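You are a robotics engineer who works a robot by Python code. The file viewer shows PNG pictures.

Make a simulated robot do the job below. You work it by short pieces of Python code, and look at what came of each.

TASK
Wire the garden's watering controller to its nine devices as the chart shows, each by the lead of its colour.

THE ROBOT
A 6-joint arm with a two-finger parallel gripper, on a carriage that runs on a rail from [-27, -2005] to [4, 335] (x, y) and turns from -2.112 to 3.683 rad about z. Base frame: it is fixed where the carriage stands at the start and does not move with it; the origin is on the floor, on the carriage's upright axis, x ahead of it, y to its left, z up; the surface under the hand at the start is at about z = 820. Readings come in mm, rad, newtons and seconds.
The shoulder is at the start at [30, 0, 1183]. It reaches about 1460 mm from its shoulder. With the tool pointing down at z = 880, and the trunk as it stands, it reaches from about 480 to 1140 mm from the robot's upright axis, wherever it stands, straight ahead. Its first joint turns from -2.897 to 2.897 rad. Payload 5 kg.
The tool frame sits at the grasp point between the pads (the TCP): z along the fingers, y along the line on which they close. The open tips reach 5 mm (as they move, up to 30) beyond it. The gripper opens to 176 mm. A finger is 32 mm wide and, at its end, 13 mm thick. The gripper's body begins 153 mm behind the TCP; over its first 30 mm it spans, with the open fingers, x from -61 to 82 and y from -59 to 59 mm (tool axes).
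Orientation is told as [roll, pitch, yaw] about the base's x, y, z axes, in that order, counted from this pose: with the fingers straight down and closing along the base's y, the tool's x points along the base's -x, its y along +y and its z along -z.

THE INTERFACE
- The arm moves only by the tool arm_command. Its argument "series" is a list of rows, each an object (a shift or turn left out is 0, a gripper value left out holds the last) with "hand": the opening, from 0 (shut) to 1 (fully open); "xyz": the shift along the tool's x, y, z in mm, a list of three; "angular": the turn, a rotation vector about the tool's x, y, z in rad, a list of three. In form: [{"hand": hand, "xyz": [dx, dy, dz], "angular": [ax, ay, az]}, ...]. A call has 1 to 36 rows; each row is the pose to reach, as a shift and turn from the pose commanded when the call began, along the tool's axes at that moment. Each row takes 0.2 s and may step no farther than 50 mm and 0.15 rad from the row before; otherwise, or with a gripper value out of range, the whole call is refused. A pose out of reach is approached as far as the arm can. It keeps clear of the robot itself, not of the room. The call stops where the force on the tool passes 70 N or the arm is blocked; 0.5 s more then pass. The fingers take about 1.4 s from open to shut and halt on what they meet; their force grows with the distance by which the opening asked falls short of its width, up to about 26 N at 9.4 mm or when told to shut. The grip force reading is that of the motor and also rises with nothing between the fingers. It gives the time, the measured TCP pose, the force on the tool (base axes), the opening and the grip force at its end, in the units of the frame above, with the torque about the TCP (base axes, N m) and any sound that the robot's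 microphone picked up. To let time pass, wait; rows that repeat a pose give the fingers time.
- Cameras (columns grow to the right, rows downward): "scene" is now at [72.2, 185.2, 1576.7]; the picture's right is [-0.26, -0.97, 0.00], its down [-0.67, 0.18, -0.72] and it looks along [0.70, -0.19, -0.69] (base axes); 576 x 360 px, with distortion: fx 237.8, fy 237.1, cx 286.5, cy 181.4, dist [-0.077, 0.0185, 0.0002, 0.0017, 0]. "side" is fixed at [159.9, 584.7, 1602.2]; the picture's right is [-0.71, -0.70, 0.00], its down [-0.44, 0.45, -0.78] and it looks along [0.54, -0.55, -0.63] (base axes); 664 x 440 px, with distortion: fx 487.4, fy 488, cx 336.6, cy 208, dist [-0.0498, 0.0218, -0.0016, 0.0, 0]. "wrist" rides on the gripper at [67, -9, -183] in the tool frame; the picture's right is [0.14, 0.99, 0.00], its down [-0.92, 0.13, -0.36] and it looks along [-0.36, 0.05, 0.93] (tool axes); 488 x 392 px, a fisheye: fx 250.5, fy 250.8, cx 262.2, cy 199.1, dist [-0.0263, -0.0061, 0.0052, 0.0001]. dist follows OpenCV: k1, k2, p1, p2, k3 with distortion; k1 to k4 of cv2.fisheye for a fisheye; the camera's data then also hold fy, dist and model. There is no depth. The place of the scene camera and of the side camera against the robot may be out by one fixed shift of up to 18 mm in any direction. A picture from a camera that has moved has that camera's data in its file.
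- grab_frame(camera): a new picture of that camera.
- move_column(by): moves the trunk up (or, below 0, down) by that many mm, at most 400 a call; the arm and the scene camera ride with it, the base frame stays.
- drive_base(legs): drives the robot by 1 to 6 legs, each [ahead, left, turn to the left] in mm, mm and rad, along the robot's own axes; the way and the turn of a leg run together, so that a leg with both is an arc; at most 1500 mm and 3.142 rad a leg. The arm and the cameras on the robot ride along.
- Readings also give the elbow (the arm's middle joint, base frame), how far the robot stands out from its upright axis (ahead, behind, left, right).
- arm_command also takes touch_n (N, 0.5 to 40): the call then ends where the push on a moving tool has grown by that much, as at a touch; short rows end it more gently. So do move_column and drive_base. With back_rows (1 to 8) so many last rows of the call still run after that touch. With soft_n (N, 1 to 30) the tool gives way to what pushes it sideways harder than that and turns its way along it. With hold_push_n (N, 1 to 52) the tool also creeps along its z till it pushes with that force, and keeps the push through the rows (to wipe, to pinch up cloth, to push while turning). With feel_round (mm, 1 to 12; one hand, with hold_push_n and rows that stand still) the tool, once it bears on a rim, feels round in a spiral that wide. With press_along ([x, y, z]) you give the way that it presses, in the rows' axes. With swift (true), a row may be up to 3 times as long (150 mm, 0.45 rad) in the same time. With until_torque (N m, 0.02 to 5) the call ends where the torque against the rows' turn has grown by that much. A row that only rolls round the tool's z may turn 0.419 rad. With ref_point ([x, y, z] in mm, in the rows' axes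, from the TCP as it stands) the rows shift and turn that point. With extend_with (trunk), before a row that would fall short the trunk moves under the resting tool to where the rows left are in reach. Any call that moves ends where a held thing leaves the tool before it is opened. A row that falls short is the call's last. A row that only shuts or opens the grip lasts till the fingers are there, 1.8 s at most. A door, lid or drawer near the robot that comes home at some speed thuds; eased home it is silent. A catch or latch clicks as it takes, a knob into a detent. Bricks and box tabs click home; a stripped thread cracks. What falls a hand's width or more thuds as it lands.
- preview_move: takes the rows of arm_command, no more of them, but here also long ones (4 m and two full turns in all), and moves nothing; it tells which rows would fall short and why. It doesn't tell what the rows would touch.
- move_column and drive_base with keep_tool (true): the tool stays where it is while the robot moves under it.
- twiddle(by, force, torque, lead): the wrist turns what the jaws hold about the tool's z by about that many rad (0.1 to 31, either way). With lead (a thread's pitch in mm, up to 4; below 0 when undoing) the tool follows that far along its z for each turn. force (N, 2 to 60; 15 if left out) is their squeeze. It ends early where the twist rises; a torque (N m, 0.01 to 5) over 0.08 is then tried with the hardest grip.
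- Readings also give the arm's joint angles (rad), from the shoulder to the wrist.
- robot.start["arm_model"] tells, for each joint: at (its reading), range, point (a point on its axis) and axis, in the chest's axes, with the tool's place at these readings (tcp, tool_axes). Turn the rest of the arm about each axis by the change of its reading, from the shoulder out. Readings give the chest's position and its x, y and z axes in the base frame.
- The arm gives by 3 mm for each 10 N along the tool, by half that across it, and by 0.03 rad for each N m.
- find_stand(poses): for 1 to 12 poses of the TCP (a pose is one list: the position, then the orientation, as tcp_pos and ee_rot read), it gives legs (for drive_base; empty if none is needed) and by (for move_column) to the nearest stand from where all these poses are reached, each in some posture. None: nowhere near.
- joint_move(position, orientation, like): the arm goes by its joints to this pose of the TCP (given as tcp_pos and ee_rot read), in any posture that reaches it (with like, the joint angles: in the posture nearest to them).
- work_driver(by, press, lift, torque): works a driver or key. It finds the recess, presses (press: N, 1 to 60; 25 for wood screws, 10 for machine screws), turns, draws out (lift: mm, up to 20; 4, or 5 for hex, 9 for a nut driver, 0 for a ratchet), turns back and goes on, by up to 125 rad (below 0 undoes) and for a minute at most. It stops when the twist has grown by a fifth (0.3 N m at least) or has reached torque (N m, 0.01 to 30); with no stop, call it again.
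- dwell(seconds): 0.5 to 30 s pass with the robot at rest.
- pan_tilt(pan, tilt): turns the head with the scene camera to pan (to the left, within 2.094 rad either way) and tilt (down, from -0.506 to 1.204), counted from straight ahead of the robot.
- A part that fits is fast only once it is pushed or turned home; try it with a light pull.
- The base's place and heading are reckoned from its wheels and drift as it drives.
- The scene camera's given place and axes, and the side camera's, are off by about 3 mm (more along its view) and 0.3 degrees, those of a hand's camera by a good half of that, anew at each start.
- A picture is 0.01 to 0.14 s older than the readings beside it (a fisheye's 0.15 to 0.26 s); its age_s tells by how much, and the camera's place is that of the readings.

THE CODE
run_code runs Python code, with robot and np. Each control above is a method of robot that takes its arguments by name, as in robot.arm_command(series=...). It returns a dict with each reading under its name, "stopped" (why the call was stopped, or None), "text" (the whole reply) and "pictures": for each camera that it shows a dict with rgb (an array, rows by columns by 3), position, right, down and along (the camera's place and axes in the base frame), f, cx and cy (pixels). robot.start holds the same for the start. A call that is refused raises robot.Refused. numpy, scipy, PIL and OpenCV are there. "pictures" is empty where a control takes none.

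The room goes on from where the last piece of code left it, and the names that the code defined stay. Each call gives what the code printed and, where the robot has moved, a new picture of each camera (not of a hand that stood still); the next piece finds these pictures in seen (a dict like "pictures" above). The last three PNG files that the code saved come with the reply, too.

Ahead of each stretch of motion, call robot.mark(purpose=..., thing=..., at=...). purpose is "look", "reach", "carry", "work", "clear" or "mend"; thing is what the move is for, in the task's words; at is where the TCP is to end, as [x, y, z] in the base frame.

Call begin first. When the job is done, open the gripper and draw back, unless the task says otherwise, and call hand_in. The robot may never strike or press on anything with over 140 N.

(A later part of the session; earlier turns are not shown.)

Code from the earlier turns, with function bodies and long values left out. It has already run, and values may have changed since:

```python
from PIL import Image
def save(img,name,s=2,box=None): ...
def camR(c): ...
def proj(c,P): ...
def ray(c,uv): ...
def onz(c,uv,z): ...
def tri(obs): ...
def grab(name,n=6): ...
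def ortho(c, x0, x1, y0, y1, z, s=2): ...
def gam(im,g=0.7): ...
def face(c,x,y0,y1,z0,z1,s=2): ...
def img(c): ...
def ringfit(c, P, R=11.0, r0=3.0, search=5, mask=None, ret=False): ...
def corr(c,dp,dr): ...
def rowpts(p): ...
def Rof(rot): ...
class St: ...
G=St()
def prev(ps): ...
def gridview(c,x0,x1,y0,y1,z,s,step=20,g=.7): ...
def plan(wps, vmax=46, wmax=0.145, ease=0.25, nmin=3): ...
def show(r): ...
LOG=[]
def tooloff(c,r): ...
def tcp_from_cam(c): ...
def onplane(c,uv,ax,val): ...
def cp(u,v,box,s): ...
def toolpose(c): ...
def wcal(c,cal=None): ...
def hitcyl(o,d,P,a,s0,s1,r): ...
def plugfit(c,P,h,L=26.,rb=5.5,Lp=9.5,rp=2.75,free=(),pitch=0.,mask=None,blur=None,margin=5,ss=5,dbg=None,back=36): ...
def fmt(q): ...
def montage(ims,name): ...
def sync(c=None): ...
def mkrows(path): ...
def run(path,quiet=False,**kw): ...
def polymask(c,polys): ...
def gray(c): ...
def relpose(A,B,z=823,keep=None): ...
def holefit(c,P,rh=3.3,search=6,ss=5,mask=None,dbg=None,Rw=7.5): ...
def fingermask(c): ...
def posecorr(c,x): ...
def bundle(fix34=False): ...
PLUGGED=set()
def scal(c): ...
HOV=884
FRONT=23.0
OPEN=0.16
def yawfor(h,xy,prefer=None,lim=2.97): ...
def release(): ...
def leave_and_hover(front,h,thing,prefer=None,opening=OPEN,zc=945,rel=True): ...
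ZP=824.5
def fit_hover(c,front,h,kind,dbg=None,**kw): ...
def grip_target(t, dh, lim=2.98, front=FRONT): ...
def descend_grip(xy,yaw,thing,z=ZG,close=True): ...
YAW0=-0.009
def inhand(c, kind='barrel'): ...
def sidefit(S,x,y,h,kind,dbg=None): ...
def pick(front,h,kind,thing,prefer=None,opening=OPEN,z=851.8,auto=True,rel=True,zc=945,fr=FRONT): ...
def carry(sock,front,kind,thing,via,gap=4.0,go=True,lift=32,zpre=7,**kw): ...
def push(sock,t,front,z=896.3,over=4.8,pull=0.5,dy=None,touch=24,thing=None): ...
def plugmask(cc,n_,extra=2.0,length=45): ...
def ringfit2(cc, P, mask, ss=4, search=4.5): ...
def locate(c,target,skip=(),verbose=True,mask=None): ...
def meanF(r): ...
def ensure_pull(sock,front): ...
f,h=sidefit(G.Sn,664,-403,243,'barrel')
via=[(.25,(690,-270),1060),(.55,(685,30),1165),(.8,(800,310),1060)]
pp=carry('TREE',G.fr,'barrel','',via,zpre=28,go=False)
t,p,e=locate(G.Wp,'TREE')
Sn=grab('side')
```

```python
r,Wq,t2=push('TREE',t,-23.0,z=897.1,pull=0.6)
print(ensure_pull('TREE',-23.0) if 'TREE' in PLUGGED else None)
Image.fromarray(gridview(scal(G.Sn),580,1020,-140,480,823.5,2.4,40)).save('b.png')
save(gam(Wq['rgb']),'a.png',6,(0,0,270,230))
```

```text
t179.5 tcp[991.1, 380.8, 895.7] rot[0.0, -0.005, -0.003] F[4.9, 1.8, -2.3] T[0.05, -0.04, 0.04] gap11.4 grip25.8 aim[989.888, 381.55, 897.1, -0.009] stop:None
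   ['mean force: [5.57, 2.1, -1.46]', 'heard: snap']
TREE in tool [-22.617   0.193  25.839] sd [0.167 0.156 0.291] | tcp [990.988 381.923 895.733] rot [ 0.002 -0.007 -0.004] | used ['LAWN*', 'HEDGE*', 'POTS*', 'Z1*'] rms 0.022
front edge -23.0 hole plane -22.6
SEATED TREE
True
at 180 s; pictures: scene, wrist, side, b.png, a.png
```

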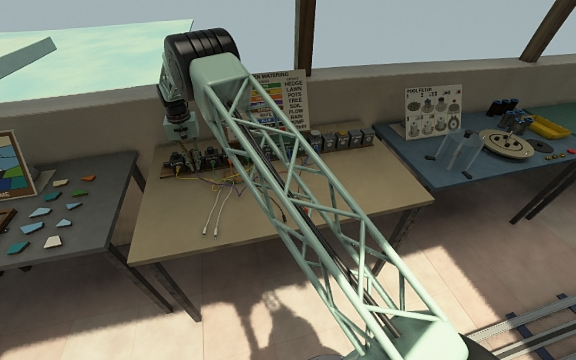

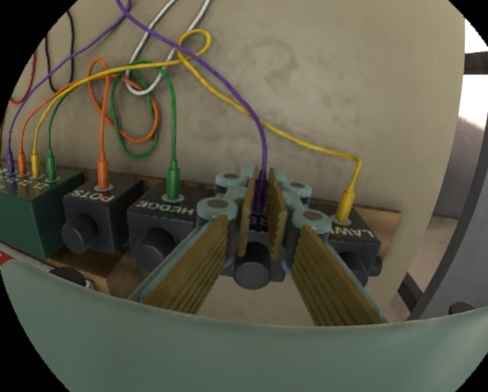

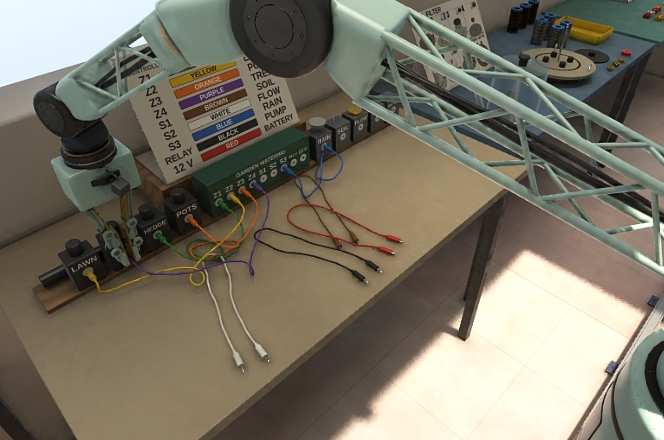

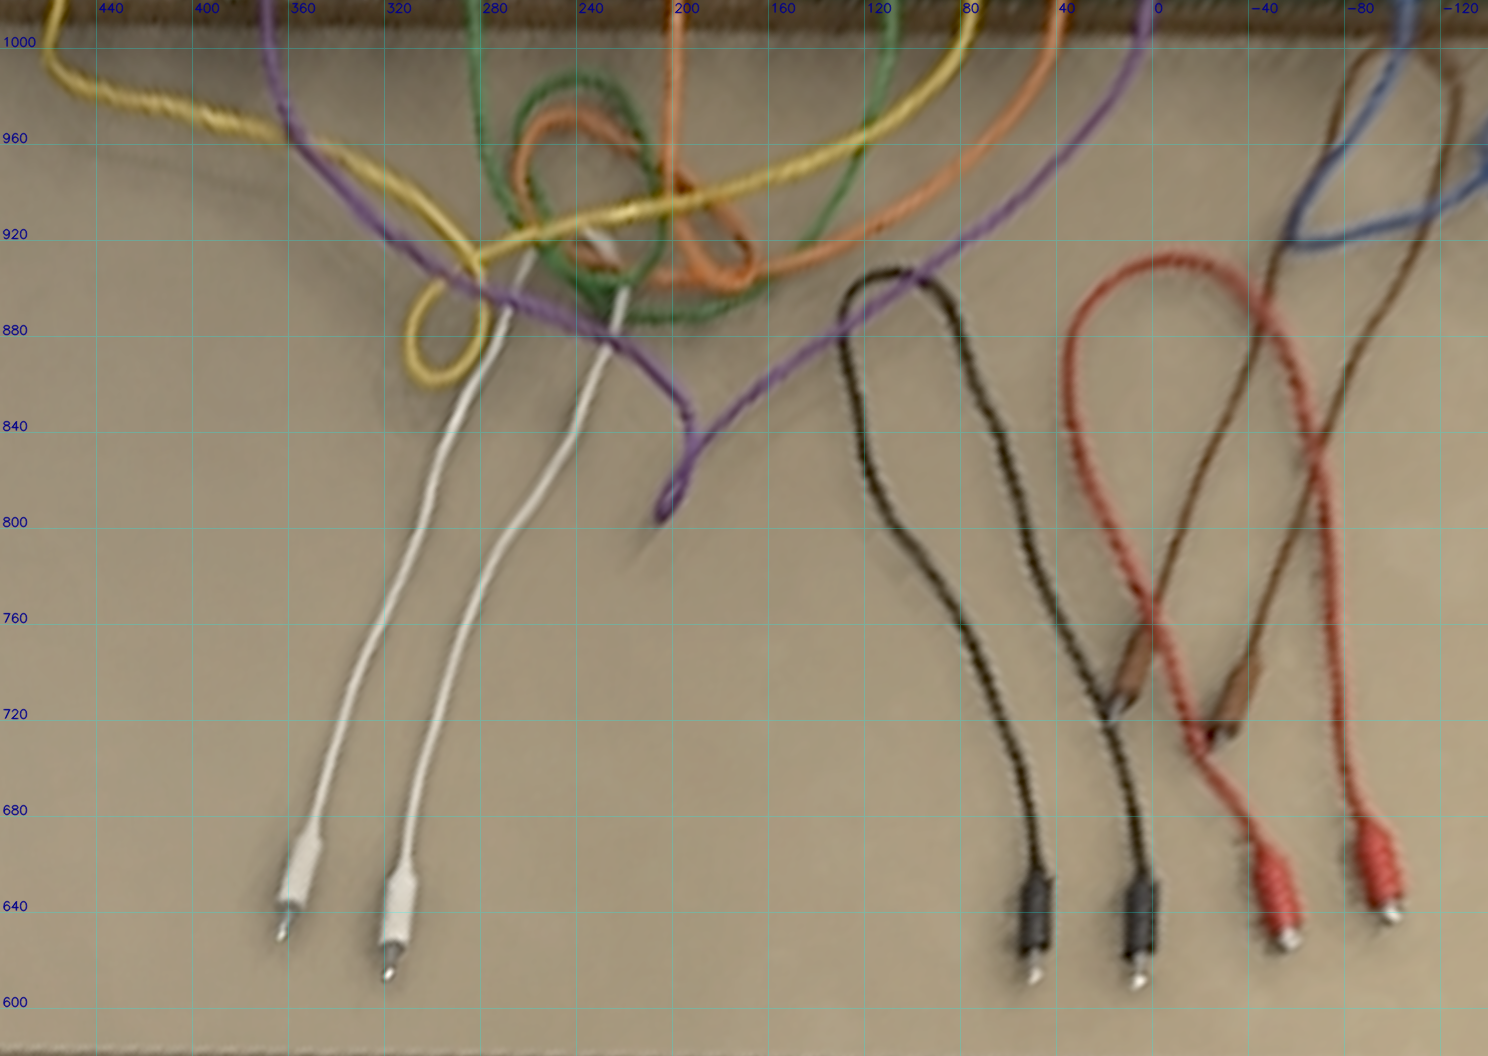

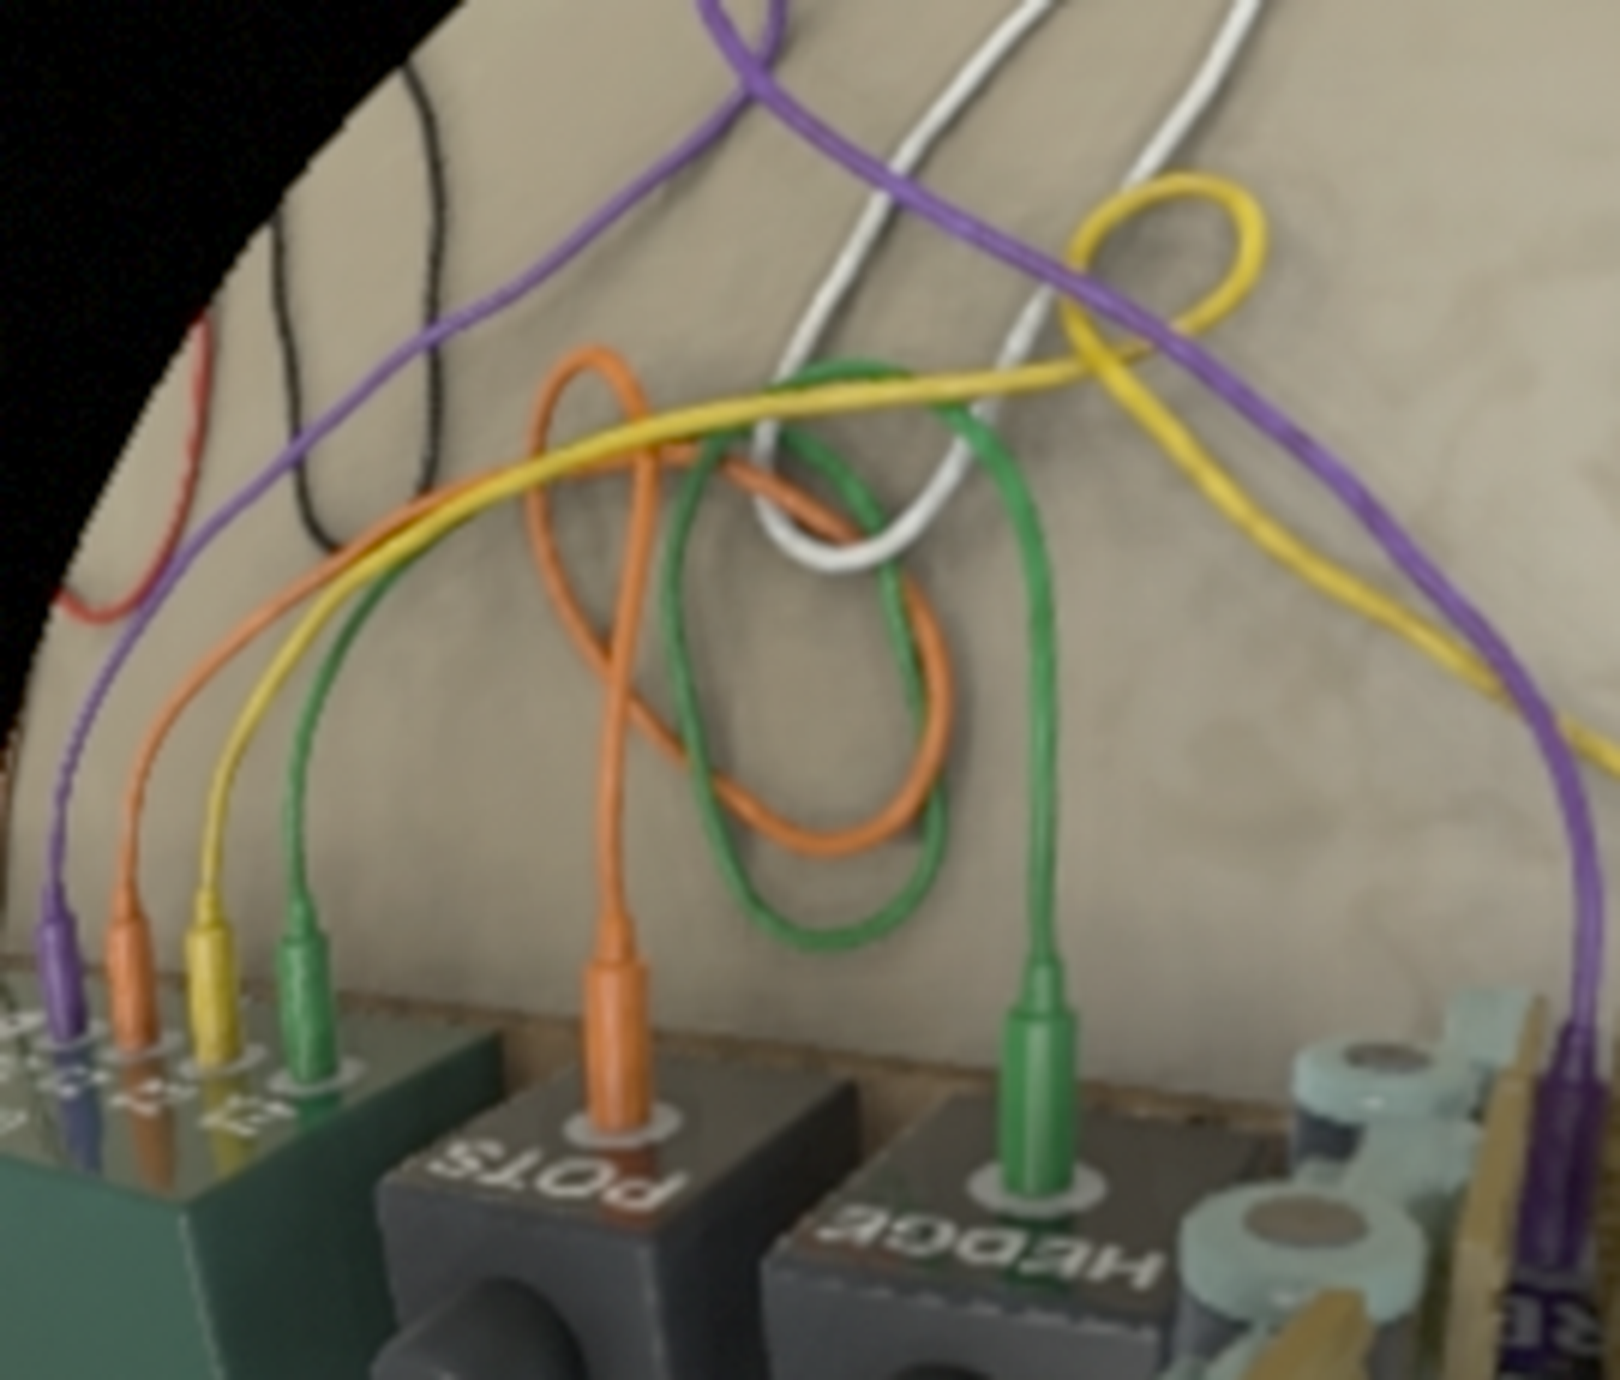

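```python
f,h=sidefit(G.Sn,624,50,179,'jack')
r=pick((f[0]+.5,f[1]-.5),h,'jack',"black lead's first plug",prefer=1,zc=965,z=851.6,fr=23.5)
```

```text
side fit 624.0 49.6 178.8 rel 0.28
t186.6 tcp[646.8, 48.7, 882.2] rot[-0.002, 0.002, 3.053] F[0.7, 0.5, 0.3] T[-0.02, -0.02, -0.04] gap26.9 grip0.0 aim[647.483, 48.628, 884.0, 3.049] stop:None
rows 24 yaw 3.049 plug heading 3.121 q7 -2.978
front 623.5 48.4 h 3.123 rel 0.15 in tool [-21.27    2.555  58.107] dh 0.069 tcp(cam) [644.866  49.022 882.629]
shift [ 2.051 -1.628] turn 0.01 left over 0.059
t188.5 tcp[649.7, 46.6, 850.9] rot[0.002, 0.0, 3.059] F[-1.0, -0.3, -0.7] T[0.02, 0.0, 0.02] gap12.1 grip25.6 aim[649.534, 47.0, 851.6, 3.059] stop:None
front edge in hand -24.0 z cam 850.163792416057
at 189 s; pictures: scene, wrist, side, a.png
```

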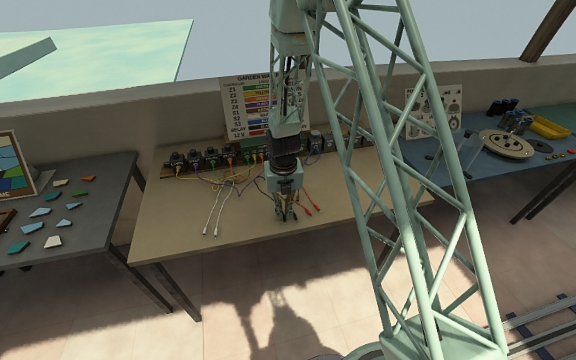

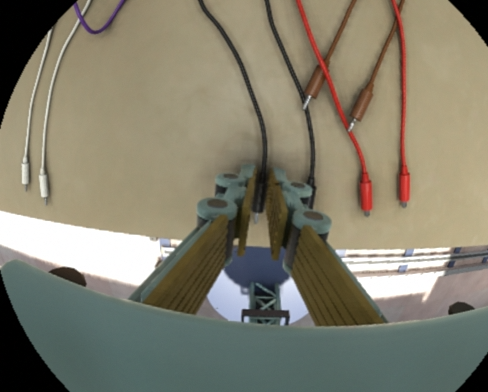

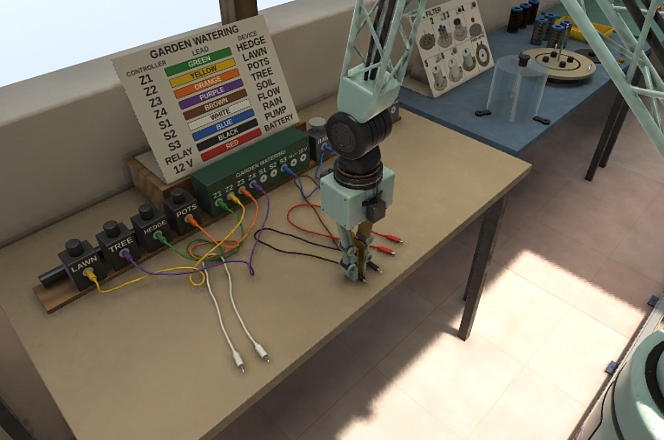

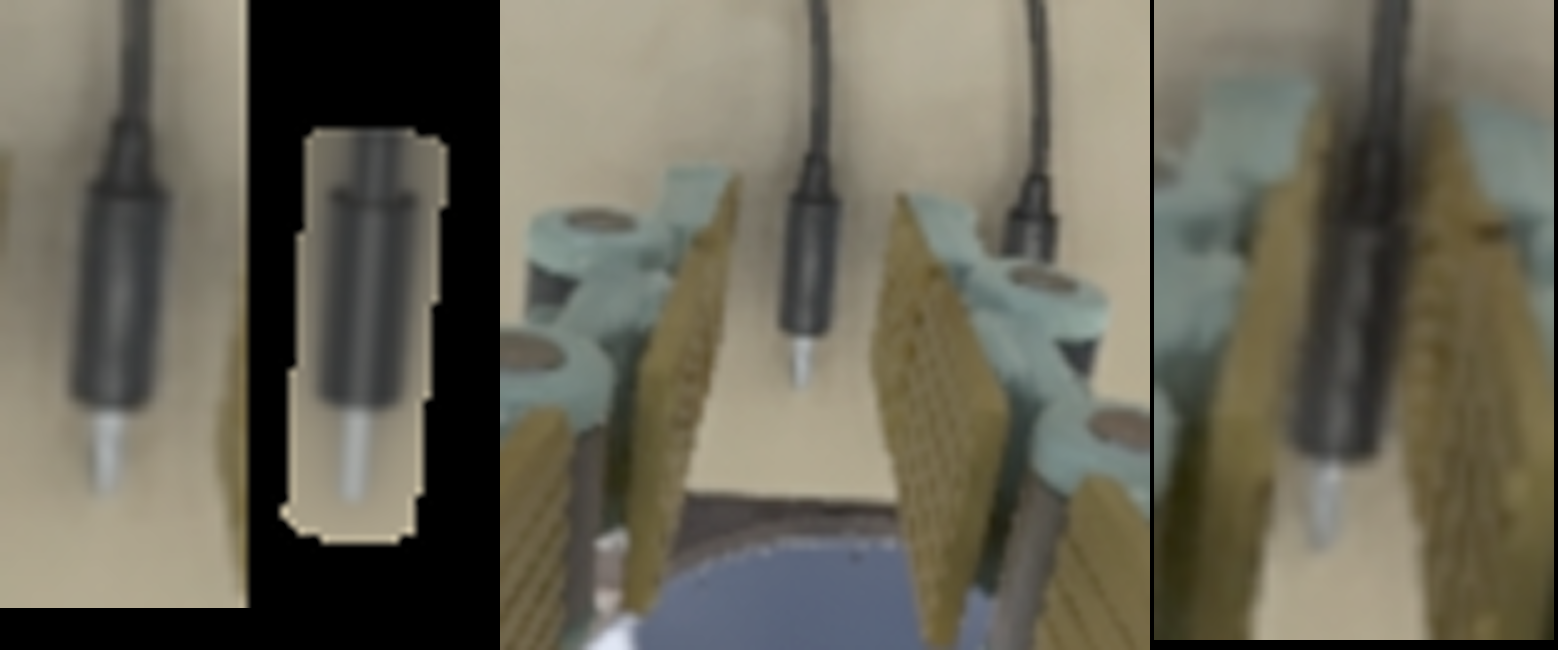

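```python
via=[(.35,(715,70),950),(.7,(800,10),975),(.9,(870,-75),960)]
r=carry('RELAY',G.fr,'jack',"black lead's first plug to RELAY",via,zpre=32)
t,p,e=locate(G.Wp,'RELAY')
Sn=grab('side'); save(gam(Sn['rgb']),'b.png',5,(200,110,450,300))
```

```text
t194.6 tcp[966.6, -97.9, 895.4] rot[-0.002, 0.0, -0.007] F[-0.4, -0.1, 0.1] T[-0.05, -0.01, -0.07] gap12.1 grip25.6 aim[966.301, -99.521, 896.0, -0.009] stop:None
rows 28
RELAY in tool [-42.175  -1.929  26.079] sd [0.085 0.144 0.138] | tcp [966.047 -97.614 895.984] rot [-0.005 -0.003 -0.005] | used ['Z1*', 'Z2*', 'Z3*', 'Z4*', 'S1', 'RAIN*', 'SOIL', 'FLOW', 'PUMP'] rms 0.132
front -24.2 err [-0.254  1.908 -0.016]
RELAY in tool [-42.233  -1.734  26.161] sd [0.076 0.095 0.122] | tcp [965.986 -97.851 896.068] rot [-0.004 -0.003 -0.005] | used ['Z1*', 'Z2*', 'Z3*', 'Z4*', 'S1', 'RELAY', 'RAIN*', 'SOIL', 'FLOW', 'PUMP'] rms 0.145
at 195 s; pictures: scene, wrist, side, a.png, b.png
```

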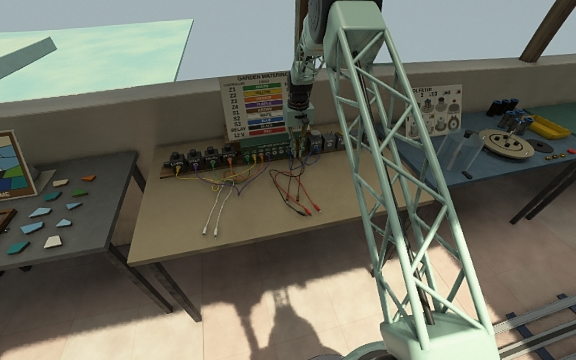

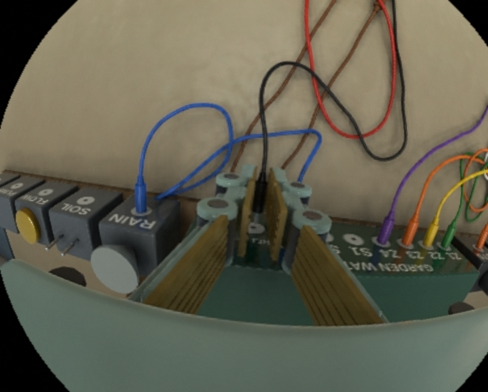

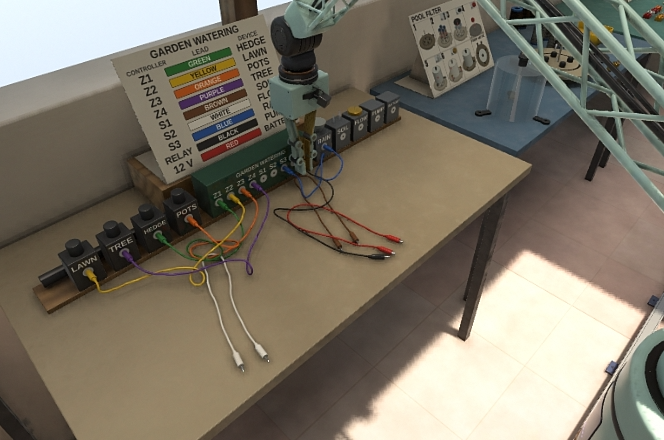

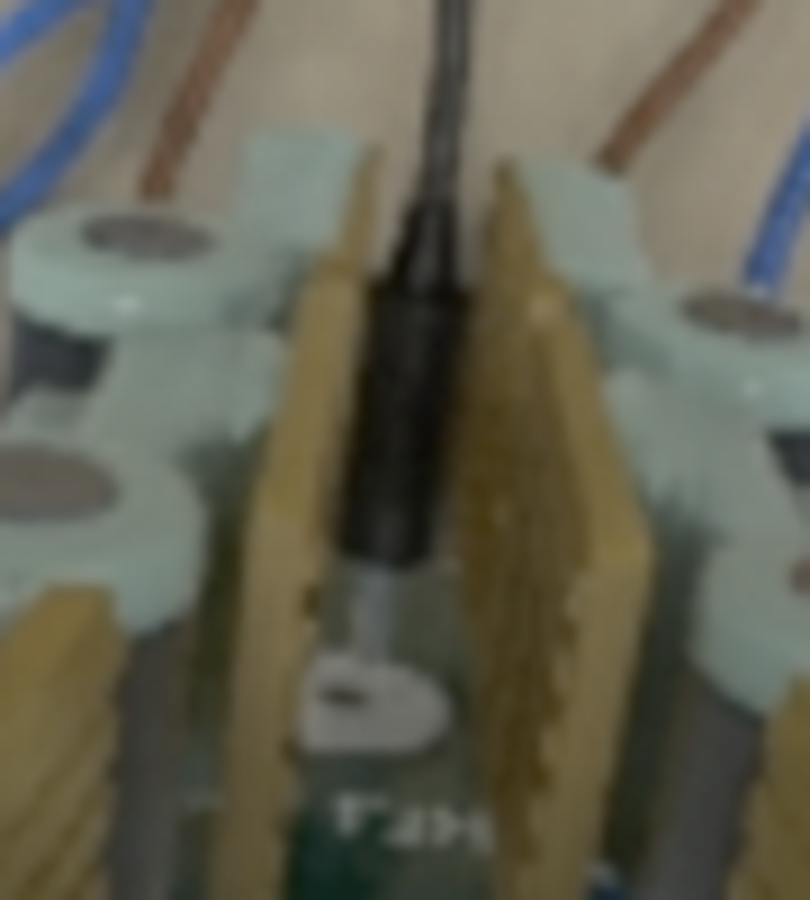

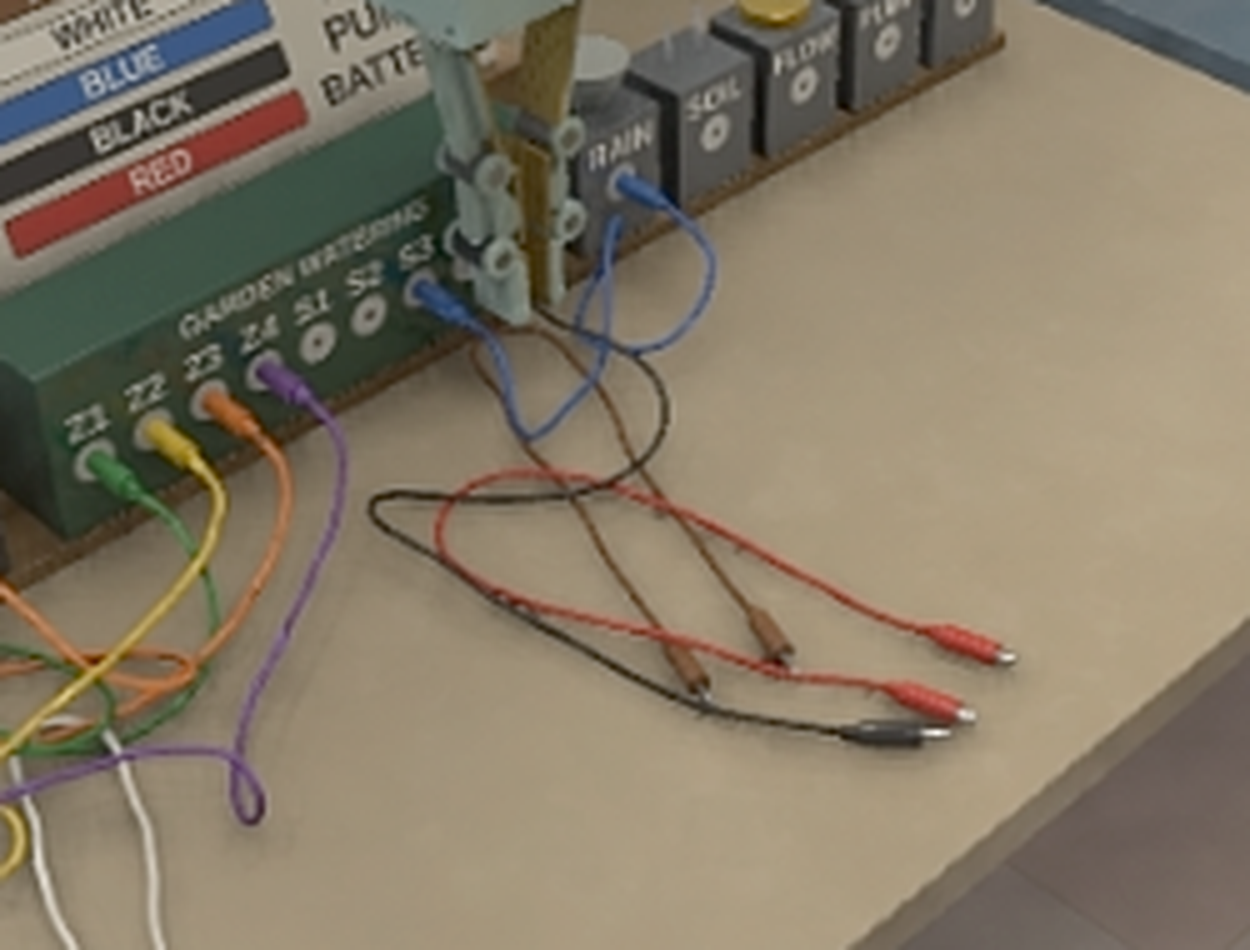

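```python
def nudge(sock,t,fwd=2.0,z=None,k=0.75):
    p=G.p+[fwd,k*t[1],0]
    if z: p[2]=z
    robot.mark(purpose='work',thing=f'line the pin up with {sock}',at=p.tolist())
    run([[*(.4*G.p+.6*p),YAW0,0],[*p,YAW0,0]]); G.Wp=grab('wrist'); t,pp,e=locate(G.Wp,sock,skip=(sock,)); print('err',pp-G.p)
    save(gam(G.Wp['rgb']),'a.png',9,(215,150,305,250)); return t
t=nudge('RELAY',t,fwd=2.0,z=896.6)
```

```text
t195.3 tcp[969.9, -99.0, 895.7] rot[-0.002, 0.0, -0.007] F[-0.5, -0.7, -0.5] T[0.03, 0.01, 0.03] gap12.1 grip26.1 aim[968.301, -100.822, 896.6, -0.009] stop:None
RELAY in tool [-40.457  -1.73   25.835] sd [0.088 0.143 0.138] | tcp [967.81  -97.844 895.82 ] rot [-0.005 -0.002 -0.005] | used ['Z1*', 'Z3*', 'Z4*', 'S1', 'SOIL', 'FLOW', 'PUMP'] rms 0.1
err [-0.491  2.978 -0.78 ]
at 195 s; pictures: scene, wrist, side, a.png
```

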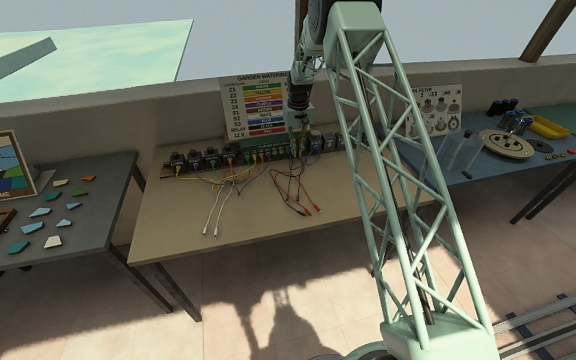

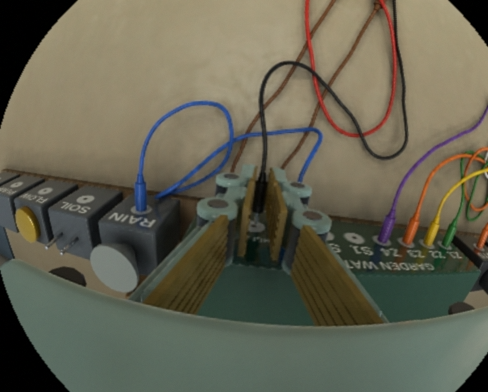

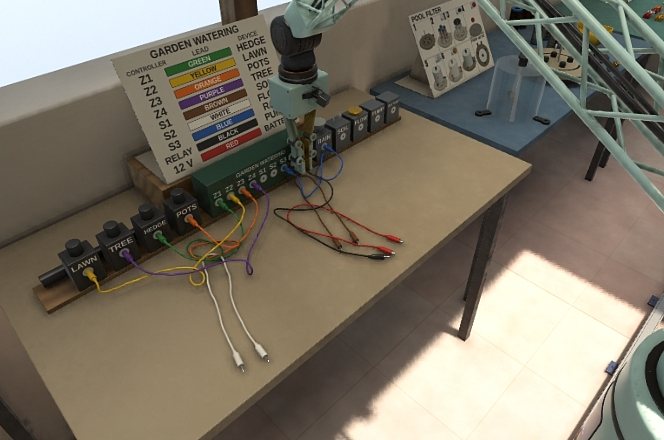

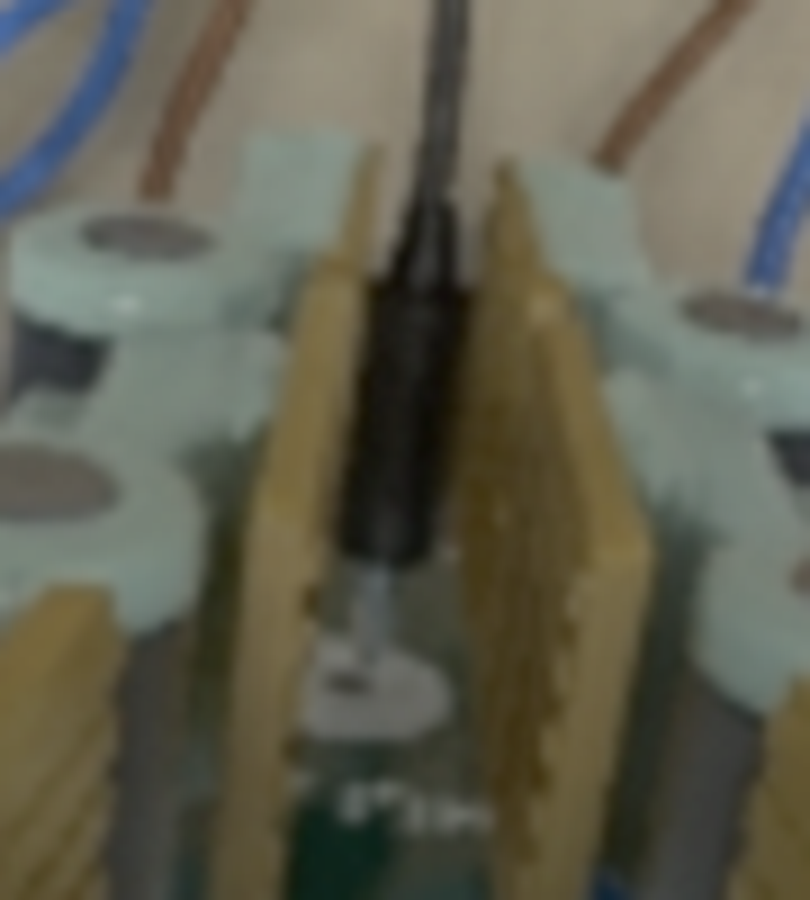

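```python
p=G.p+[0,-1.2,0]
r=run([[*p,YAW0,0]]*2); print(r['joint angles'],LOG[-2][2]['joint angles'],LOG[-3][2]['joint angles'])
G.Wp=grab('wrist'); t,pp,e=locate(G.Wp,'RELAY',skip=('RELAY',)); print('err',pp-G.p)
save(gam(G.Wp['rgb']),'a.png',9,(215,150,305,250))
```

```text
t195.8 tcp[969.3, -100.4, 895.5] rot[-0.001, 0.0, -0.007] F[0.2, -0.1, 0.1] T[-0.01, 0.02, -0.01] gap12.1 grip26.2 aim[968.301, -102.022, 896.6, -0.009] stop:None
[0.105, 0.976, 0.0, 1.328, -0.003, 0.834, -0.098] [0.105, 0.976, 0.0, 1.326, -0.003, 0.836, -0.094] [0.103, 0.972, 0.0, 1.335, -0.003, 0.831, -0.094]
RELAY in tool [-39.595  -1.282  25.695] sd [0.086 0.151 0.142] | tcp [968.639 -98.282 895.635] rot [-0.005 -0.003 -0.005] | used ['Z1*', 'Z2*', 'Z3*', 'Z4*', 'S1', 'RAIN*', 'SOIL', 'FLOW', 'PUMP'] rms 0.136
err [ 0.338  3.739 -0.965]
at 196 s; pictures: scene, wrist, side, a.png
```

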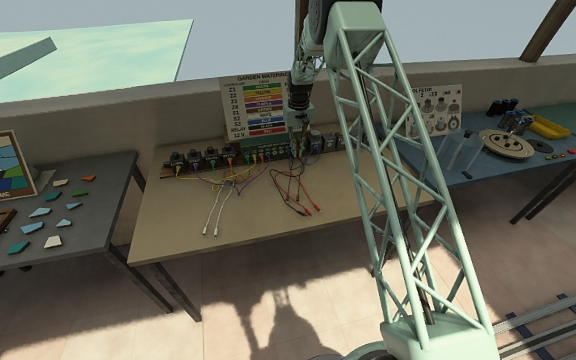

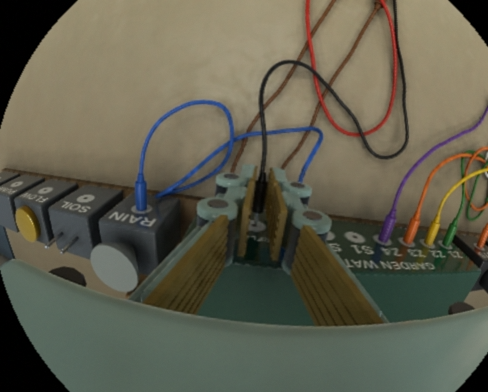

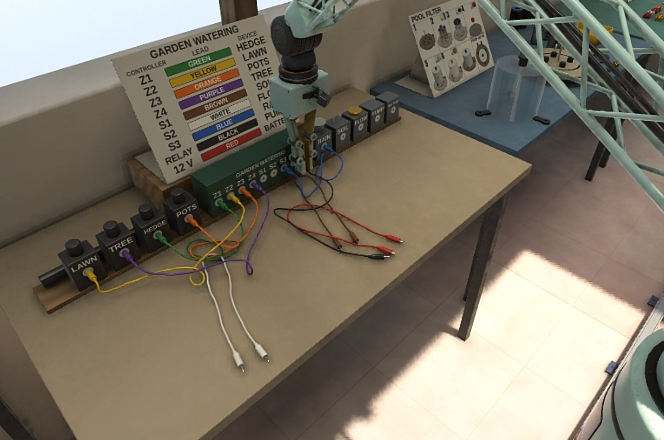

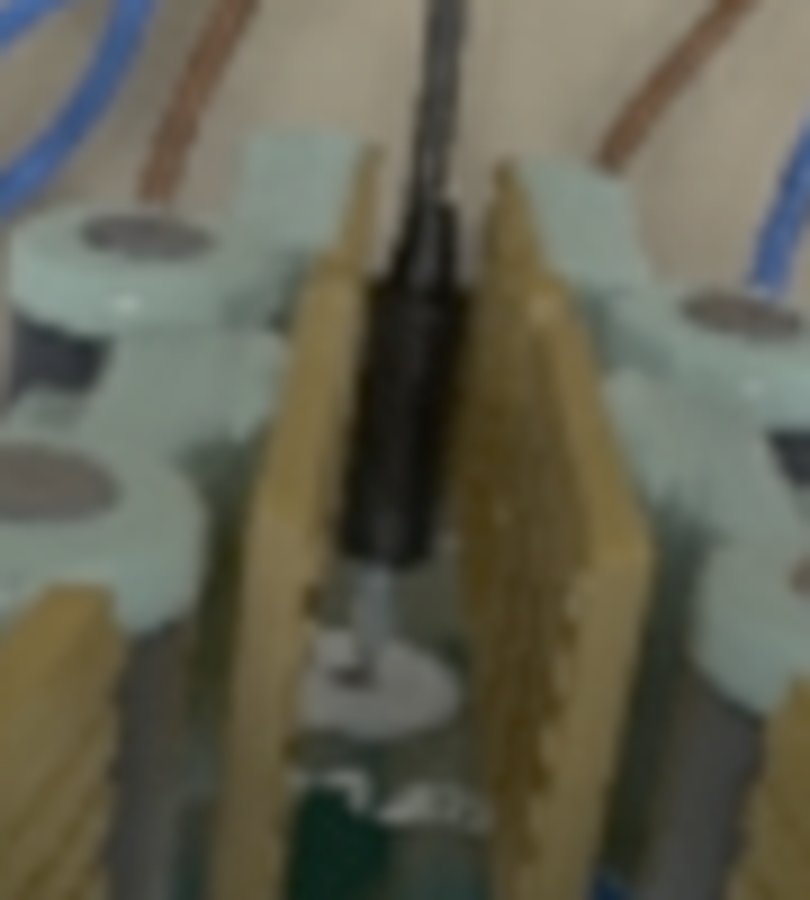

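```python
p=G.p+[0,-1.3,0.3]
r=run([[*p,YAW0,0]]*2)
G.Wp=grab('wrist'); t,pp,e=locate(G.Wp,'RELAY',skip=('RELAY',)); print('err',pp-G.p)
save(gam(G.Wp['rgb']),'a.png',9,(215,150,305,250))
if abs(t[1])<.55:
    r,Wq,t2=push('RELAY',t,-24.1,z=896.9,pull=0.6,dy=t[1]*.7)
    print(ensure_pull('RELAY',-24.1) if 'RELAY' in PLUGGED else None)
    Image.fromarray(gridview(scal(G.Sn),590,790,-140,80,823.5,5,20)).save('b.png')
```

```text
t196.3 tcp[968.5, -102.2, 894.9] rot[-0.002, 0.0, -0.007] F[0.0, 0.4, 1.1] T[-0.01, 0.01, 0.0] gap12.1 grip25.5 aim[968.301, -103.322, 896.9, -0.009] stop:None
RELAY in tool [-39.721  -0.214  25.783] sd [0.084 0.144 0.138] | tcp [968.515 -99.344 895.739] rot [-0.006 -0.003 -0.005] | used ['Z1*', 'Z2*', 'Z3*', 'Z4*', 'S1', 'RAIN*', 'SOIL', 'FLOW', 'PUMP'] rms 0.148
err [ 0.214  3.978 -1.161]
t199.3 tcp[984.0, -100.8, 895.7] rot[0.001, -0.002, -0.001] F[1.2, 5.5, 1.4] T[0.14, -0.06, 0.1] gap12.1 grip26.0 aim[983.265, -103.606, 896.9, -0.009] stop:None
   ['mean force: [1.54, 5.62, 1.0]', 'heard: snap']
RELAY in tool [-24.429   0.24   25.917] sd [0.08  0.143 0.137] | tcp [ 983.752 -100.148  895.864] rot [-0.    -0.005  0.001] | used ['Z1*', 'Z3*', 'Z4*', 'S1', 'RAIN*', 'SOIL', 'FLOW', 'PUMP'] rms 0.122
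front edge -24.1 hole plane -24.4
SEATED RELAY
True
at 199 s; pictures: scene, wrist, side, a.png, b.png
```

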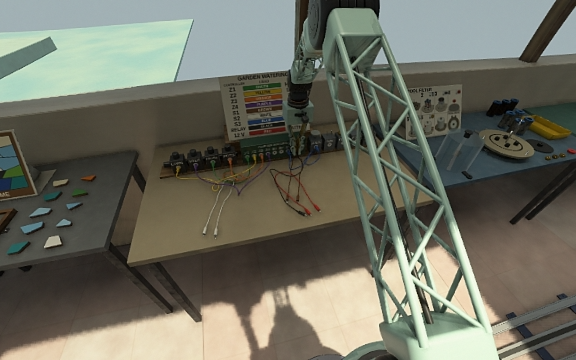

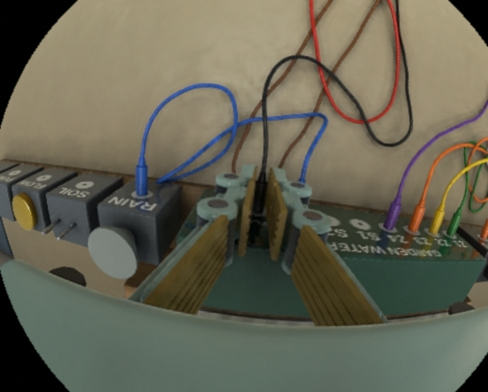

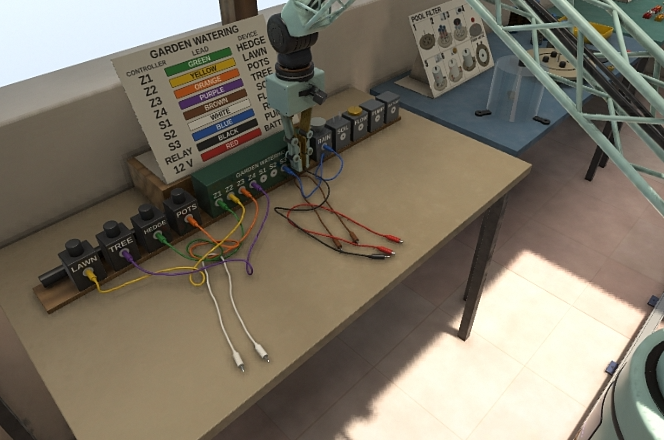

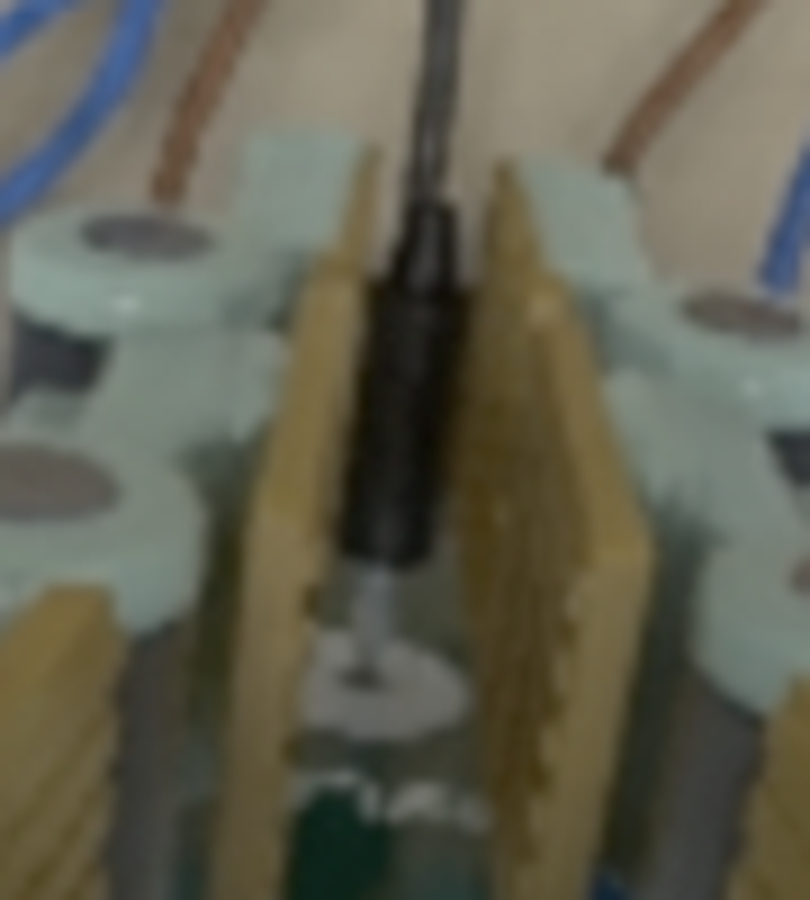

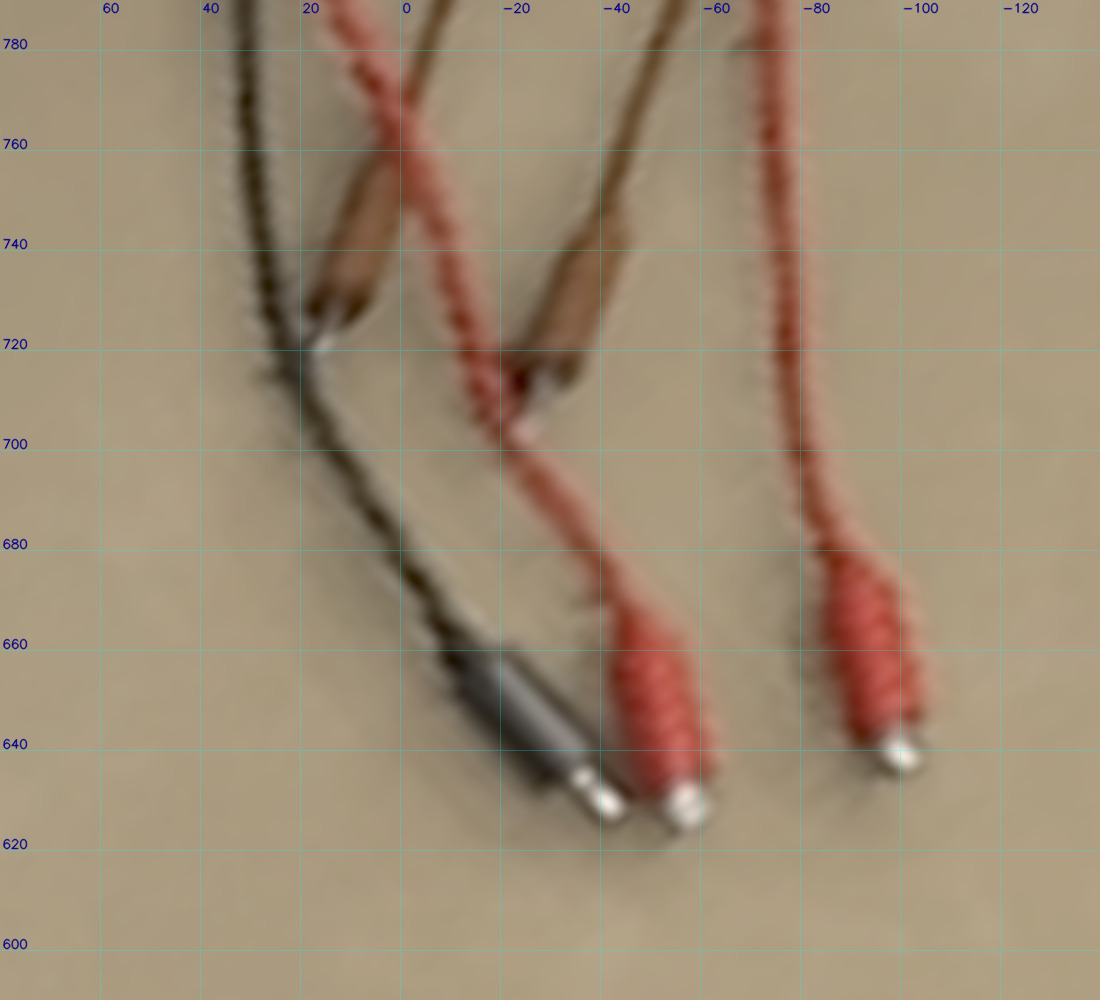

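```python
f,h=sidefit(G.Sn,637,-32,222,'jack')
def leave_and_hover(front,h,thing,prefer=None,opening=OPEN,zc=945,rel=True,fr=FRONT):
    a=np.array([np.cos(h),np.sin(h)]); xy=np.array(front)-fr*a; yaw=yawfor(h,xy,prefer)
    p=G.p.copy(); y0=G.yaw
    if rel:
        F=meanF(G.last); p=p+np.clip(F*.3,-2.5,2.5)*[1,1,0]     # take the load off while opening
        robot.mark(purpose='clear',thing='the seated plug',at=(p+[-3,0,18]).tolist())
        run([[*p,y0,0.125],[*(p+[-1,0,6]),y0,0.125],[*(p+[-4,0,19]),y0,0.125]] if np.abs(F[:2]).max()<1.5 else
            [[*p,y0,0],[*p,y0,0.125],[*(p+[-1,0,6]),y0,0.125],[*(p+[-4,0,19]),y0,0.125]],quiet=True); p=G.p.copy()
    w1=np.array([p[0]-45,p[1]+.08*(xy[1]-p[1]),zc-6]); w2=np.r_[w1[:2]+.8*(xy-w1[:2]),zc-12]
    path=plan([[*w1,y0+.06*(yaw-y0),.135],[*w2,y0+.85*(yaw-y0),opening],[*xy,HOV,yaw,opening]])
    robot.mark(purpose='reach',thing=thing,at=[*xy,HOV])
    r=run(path); print('rows',len(path),'yaw',round(yaw,3),'plug heading',round(h,3),'q7',r['joint angles'][-1]); return r
r=leave_and_hover((f[0],f[1]+1),h-.1,"black lead's second plug",prefer=-1,opening=.125,zc=970,fr=26)
G.Wh=grab('wrist'); D=[]; q,t,dh=fit_hover(G.Wh,f,h,'jack',D); montage(D,'a.png')
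Image.fromarray(np.hstack([gridview(wcal(G.Wh),610,710,-80,20,ZP,8,10),gridview(wcal(G.Wp if False else G.Wh),610,710,-80,20,821.,8,10)])).save('b.png')
```

```text
side fit 636.8 -32.9 222.9 rel 0.55
t205.5 tcp[656.4, -13.5, 880.4] rot[0.004, -0.001, -2.496] F[-0.9, -0.2, 0.1] T[0.01, -0.12, 0.01] gap23.2 grip0.0 aim[657.483, -16.234, 884.0, -2.493] stop:None
rows 20 yaw -2.493 plug heading 3.79 q7 2.496
front 635.9 -33.6 h 3.865 rel 0.24 in tool [-27.891   2.455  56.031] dh 0.076 tcp(cam) [656.473 -14.677 880.527]
at 205 s; pictures: scene, wrist, side, a.png, b.png
```

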